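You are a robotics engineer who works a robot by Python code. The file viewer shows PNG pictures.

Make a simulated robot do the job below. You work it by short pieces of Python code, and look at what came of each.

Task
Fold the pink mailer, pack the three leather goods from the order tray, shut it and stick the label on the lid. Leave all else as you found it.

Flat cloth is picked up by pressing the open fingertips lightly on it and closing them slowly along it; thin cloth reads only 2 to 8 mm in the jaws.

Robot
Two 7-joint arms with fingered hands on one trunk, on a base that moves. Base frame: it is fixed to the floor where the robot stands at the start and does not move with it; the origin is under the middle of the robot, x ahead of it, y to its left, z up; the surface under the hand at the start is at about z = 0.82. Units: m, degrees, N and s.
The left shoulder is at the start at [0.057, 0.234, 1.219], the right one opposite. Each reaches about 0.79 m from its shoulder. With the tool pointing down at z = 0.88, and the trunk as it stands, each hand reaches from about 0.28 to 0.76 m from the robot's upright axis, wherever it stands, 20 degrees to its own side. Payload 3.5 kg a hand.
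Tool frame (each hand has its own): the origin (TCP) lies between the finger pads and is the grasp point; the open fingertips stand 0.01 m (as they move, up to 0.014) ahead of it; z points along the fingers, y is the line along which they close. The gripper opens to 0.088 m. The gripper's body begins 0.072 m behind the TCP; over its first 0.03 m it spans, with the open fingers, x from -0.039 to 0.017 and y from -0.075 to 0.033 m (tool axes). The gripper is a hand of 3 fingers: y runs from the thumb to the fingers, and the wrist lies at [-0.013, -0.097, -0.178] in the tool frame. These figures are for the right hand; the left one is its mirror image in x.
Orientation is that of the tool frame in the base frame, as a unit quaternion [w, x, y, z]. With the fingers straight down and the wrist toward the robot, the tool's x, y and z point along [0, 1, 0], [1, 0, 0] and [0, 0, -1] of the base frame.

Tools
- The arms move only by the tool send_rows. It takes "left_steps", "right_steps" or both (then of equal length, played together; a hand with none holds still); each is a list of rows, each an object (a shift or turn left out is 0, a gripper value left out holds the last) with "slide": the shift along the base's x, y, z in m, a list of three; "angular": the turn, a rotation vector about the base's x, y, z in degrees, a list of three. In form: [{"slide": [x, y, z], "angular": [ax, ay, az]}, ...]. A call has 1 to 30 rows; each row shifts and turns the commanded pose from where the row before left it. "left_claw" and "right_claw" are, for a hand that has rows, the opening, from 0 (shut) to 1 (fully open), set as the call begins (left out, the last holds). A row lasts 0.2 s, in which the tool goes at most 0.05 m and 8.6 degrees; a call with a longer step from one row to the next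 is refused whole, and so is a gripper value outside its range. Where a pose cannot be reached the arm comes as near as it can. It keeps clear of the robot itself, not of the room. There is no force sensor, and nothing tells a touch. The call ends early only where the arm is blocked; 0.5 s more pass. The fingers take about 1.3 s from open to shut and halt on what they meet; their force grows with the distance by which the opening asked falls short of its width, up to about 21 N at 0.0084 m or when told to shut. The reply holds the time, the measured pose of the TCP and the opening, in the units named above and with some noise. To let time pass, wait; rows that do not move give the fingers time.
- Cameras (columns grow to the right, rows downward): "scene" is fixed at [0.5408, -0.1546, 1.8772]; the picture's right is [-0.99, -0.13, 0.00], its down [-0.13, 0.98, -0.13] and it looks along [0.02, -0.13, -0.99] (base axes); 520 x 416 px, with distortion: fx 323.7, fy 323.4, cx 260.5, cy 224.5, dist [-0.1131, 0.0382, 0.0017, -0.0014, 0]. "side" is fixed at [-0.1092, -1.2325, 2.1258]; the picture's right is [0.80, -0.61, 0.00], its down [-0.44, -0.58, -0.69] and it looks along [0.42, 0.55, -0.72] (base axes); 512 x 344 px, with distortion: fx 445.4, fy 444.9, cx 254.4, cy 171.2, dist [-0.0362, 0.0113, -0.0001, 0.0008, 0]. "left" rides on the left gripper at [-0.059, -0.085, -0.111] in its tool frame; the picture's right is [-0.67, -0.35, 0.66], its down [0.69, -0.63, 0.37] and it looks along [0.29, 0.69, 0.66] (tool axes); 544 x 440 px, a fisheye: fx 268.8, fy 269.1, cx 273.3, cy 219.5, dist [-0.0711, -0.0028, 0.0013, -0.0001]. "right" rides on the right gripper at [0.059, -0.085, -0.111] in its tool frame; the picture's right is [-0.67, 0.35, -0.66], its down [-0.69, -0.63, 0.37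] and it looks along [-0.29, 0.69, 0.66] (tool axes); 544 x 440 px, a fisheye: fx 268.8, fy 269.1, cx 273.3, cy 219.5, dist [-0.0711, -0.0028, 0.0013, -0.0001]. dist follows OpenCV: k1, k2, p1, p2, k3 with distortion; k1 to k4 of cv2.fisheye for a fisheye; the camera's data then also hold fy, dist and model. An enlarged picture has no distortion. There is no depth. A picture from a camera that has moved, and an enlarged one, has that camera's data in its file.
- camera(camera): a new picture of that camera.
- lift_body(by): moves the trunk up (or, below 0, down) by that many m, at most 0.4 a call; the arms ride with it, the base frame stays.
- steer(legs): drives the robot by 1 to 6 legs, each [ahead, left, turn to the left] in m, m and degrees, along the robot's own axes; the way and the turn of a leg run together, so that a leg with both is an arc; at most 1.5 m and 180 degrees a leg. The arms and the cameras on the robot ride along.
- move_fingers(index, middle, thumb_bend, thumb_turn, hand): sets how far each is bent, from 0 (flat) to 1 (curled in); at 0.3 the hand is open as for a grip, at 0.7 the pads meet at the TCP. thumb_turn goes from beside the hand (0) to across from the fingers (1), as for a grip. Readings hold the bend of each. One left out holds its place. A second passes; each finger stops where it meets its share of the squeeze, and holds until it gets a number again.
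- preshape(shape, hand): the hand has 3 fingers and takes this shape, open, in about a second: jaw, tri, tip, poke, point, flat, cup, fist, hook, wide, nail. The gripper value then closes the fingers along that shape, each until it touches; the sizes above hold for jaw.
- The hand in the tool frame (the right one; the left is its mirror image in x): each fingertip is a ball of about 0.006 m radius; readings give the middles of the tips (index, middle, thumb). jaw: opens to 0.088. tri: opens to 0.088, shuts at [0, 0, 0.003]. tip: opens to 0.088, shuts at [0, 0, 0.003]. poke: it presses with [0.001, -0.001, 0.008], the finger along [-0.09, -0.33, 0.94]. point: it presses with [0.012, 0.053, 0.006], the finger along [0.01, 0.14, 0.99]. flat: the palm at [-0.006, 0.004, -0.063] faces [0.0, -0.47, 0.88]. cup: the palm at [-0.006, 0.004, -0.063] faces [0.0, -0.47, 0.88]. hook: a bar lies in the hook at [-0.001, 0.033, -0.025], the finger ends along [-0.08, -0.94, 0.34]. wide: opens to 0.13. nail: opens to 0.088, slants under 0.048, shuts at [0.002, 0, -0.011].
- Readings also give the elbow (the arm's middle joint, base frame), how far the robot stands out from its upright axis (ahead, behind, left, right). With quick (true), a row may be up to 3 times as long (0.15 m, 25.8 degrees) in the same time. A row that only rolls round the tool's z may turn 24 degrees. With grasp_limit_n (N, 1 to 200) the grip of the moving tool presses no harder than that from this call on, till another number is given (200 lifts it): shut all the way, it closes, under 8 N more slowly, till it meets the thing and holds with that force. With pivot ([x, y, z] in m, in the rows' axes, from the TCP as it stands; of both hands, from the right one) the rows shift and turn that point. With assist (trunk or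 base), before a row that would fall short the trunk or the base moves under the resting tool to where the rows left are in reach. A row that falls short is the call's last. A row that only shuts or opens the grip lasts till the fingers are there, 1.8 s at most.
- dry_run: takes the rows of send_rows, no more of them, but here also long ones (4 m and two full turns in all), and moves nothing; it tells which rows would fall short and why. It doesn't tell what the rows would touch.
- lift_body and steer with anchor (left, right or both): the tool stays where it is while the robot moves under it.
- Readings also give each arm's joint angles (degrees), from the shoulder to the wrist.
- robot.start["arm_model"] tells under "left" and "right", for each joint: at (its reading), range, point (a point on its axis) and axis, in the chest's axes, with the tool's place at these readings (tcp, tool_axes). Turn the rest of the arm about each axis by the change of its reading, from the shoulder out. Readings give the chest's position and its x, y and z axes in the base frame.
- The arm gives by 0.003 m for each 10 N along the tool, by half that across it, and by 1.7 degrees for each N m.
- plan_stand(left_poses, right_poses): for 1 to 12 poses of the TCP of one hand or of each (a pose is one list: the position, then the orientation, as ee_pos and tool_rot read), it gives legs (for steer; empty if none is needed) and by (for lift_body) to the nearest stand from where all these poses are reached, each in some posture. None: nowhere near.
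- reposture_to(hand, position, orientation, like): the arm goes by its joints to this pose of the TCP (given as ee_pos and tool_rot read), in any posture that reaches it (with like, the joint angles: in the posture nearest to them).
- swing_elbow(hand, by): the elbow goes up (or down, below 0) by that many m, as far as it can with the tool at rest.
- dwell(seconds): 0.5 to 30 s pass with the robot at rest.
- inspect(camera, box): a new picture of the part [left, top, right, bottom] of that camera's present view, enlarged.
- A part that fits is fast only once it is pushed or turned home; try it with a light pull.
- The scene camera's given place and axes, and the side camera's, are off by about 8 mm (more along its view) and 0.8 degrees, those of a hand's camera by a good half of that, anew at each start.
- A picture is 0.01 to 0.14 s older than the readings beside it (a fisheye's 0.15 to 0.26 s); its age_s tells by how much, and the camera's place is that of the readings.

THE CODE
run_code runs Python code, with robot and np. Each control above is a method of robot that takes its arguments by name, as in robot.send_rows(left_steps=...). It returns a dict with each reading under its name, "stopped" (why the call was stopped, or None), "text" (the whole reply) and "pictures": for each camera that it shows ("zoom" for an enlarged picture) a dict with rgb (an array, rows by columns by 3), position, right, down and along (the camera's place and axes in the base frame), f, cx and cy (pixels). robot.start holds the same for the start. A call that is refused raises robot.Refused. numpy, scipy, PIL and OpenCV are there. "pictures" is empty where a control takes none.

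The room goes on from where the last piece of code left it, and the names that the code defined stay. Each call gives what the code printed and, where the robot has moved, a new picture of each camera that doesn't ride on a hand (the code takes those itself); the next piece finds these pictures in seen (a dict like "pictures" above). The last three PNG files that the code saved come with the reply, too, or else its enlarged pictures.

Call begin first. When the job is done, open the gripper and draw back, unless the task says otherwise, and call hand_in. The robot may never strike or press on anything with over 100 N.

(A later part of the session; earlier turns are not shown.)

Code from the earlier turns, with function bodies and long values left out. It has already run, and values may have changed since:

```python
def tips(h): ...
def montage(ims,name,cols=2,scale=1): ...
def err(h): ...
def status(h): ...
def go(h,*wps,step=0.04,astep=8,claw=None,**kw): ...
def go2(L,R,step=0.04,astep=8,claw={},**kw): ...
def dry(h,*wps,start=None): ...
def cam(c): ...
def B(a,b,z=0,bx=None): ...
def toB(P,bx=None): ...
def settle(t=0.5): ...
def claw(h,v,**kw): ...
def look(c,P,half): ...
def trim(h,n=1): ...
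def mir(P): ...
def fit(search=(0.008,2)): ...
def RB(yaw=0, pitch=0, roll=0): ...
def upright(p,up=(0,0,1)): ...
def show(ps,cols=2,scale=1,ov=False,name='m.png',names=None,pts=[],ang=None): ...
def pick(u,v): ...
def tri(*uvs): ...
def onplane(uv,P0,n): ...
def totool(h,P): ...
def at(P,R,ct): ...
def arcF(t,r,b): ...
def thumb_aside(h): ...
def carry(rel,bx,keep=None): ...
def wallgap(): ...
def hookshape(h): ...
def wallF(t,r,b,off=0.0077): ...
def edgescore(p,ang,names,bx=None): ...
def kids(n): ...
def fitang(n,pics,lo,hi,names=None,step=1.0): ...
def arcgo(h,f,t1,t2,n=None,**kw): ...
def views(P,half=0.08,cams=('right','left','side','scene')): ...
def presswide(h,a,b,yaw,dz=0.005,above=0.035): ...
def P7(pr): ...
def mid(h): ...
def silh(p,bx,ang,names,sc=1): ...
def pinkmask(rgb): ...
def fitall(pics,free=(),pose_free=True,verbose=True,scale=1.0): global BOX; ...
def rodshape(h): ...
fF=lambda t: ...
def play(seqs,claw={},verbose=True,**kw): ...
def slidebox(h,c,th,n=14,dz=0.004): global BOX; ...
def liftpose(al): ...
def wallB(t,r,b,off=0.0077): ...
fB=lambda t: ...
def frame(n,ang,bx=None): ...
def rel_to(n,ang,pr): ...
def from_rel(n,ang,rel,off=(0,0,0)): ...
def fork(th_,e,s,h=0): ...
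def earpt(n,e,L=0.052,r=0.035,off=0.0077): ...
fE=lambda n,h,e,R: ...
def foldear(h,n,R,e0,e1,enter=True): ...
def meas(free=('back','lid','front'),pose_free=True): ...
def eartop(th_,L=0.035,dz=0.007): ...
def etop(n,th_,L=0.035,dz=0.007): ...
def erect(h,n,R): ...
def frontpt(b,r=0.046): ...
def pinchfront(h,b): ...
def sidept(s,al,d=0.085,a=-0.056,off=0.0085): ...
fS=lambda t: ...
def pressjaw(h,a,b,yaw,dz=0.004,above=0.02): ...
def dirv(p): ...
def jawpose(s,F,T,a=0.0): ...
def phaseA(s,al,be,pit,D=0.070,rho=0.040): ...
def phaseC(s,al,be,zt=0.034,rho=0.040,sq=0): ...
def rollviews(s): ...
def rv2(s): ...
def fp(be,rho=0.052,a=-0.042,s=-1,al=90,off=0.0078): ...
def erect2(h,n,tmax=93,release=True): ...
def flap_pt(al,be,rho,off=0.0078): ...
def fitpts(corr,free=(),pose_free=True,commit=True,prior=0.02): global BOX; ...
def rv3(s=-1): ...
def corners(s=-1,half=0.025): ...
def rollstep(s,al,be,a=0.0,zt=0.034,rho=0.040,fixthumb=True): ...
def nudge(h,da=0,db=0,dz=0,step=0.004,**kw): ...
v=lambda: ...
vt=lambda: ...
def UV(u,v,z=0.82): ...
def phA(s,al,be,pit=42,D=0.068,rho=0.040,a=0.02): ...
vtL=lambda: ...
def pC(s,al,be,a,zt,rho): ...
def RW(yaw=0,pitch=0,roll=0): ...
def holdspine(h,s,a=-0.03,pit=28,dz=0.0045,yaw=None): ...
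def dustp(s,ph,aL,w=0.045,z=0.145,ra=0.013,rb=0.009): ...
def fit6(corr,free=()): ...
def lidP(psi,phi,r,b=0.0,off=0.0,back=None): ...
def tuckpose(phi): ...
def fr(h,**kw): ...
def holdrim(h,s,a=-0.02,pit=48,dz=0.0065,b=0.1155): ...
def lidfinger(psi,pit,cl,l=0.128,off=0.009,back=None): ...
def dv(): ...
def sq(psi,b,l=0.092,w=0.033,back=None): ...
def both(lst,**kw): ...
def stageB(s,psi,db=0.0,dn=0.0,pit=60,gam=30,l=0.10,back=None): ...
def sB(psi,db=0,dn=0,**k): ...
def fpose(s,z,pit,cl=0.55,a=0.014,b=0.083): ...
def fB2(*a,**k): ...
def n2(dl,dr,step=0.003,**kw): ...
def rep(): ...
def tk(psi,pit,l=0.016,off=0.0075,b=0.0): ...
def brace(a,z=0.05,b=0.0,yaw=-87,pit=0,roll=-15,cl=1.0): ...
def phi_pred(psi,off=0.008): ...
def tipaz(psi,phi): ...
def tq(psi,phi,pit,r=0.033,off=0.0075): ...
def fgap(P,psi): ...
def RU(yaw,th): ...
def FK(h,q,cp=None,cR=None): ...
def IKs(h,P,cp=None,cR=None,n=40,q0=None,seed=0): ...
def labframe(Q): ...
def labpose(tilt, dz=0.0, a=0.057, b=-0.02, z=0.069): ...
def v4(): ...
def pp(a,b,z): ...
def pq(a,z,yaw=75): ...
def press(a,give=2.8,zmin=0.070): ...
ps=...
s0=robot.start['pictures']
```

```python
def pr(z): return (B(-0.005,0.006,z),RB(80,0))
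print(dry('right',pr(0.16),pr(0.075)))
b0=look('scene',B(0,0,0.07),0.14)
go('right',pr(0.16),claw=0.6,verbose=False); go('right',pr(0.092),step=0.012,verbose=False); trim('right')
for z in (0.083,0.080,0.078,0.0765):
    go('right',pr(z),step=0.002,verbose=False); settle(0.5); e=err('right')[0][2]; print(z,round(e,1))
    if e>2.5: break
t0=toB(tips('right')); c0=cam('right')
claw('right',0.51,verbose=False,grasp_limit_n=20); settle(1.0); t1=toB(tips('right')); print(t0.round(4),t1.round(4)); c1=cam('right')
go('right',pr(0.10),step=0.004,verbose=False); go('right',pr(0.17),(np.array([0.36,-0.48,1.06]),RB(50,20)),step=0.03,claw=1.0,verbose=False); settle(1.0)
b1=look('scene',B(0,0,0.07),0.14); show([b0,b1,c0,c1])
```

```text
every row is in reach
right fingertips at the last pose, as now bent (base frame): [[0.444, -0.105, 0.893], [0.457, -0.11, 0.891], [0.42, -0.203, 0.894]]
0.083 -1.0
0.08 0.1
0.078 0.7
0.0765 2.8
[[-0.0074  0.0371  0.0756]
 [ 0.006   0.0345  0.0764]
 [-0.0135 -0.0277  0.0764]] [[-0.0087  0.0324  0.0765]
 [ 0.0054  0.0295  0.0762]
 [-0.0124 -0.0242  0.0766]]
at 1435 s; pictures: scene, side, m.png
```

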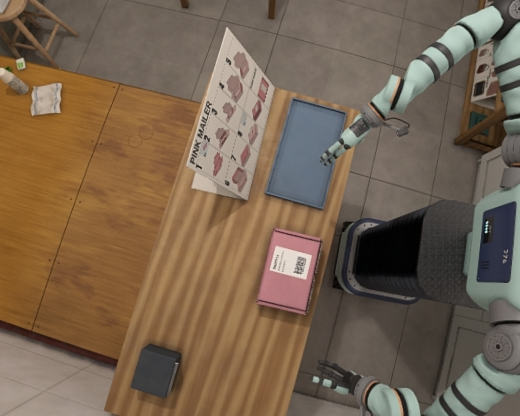

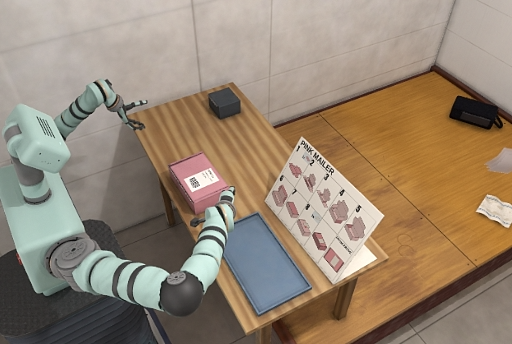

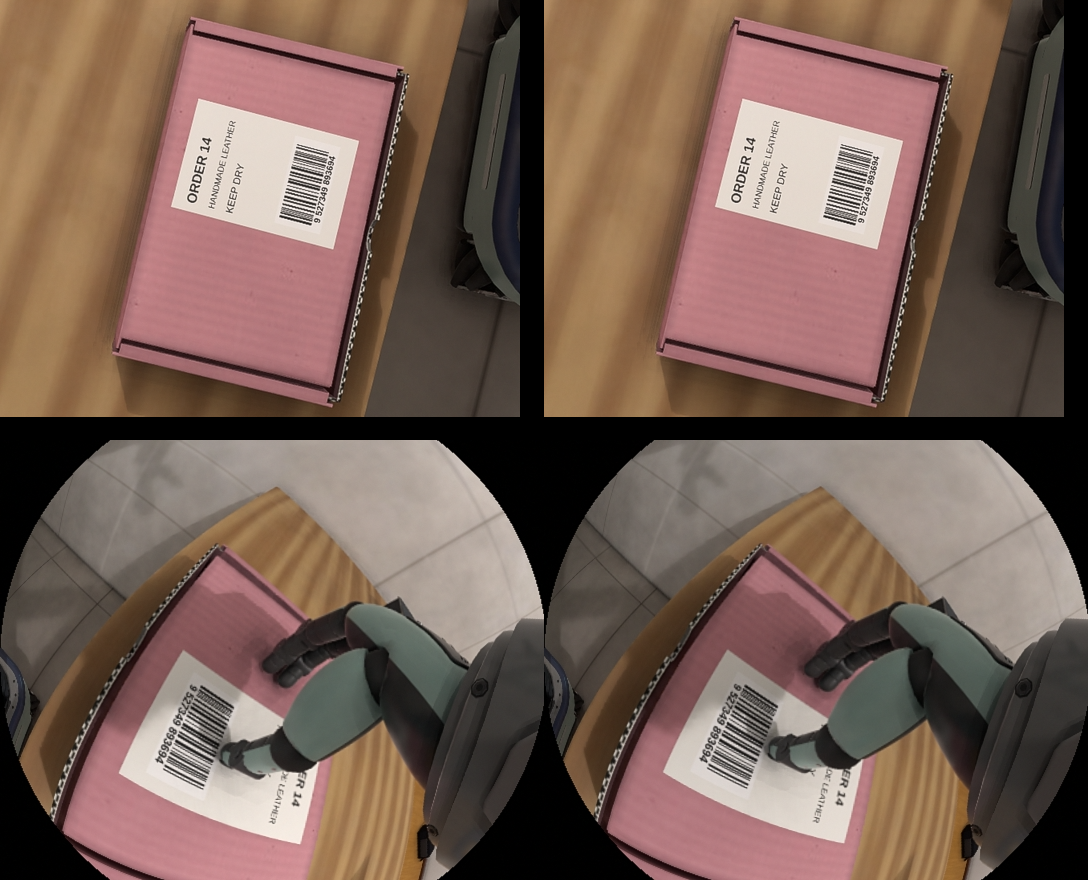

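Request:
hand_in()

```text
Handed in.
```

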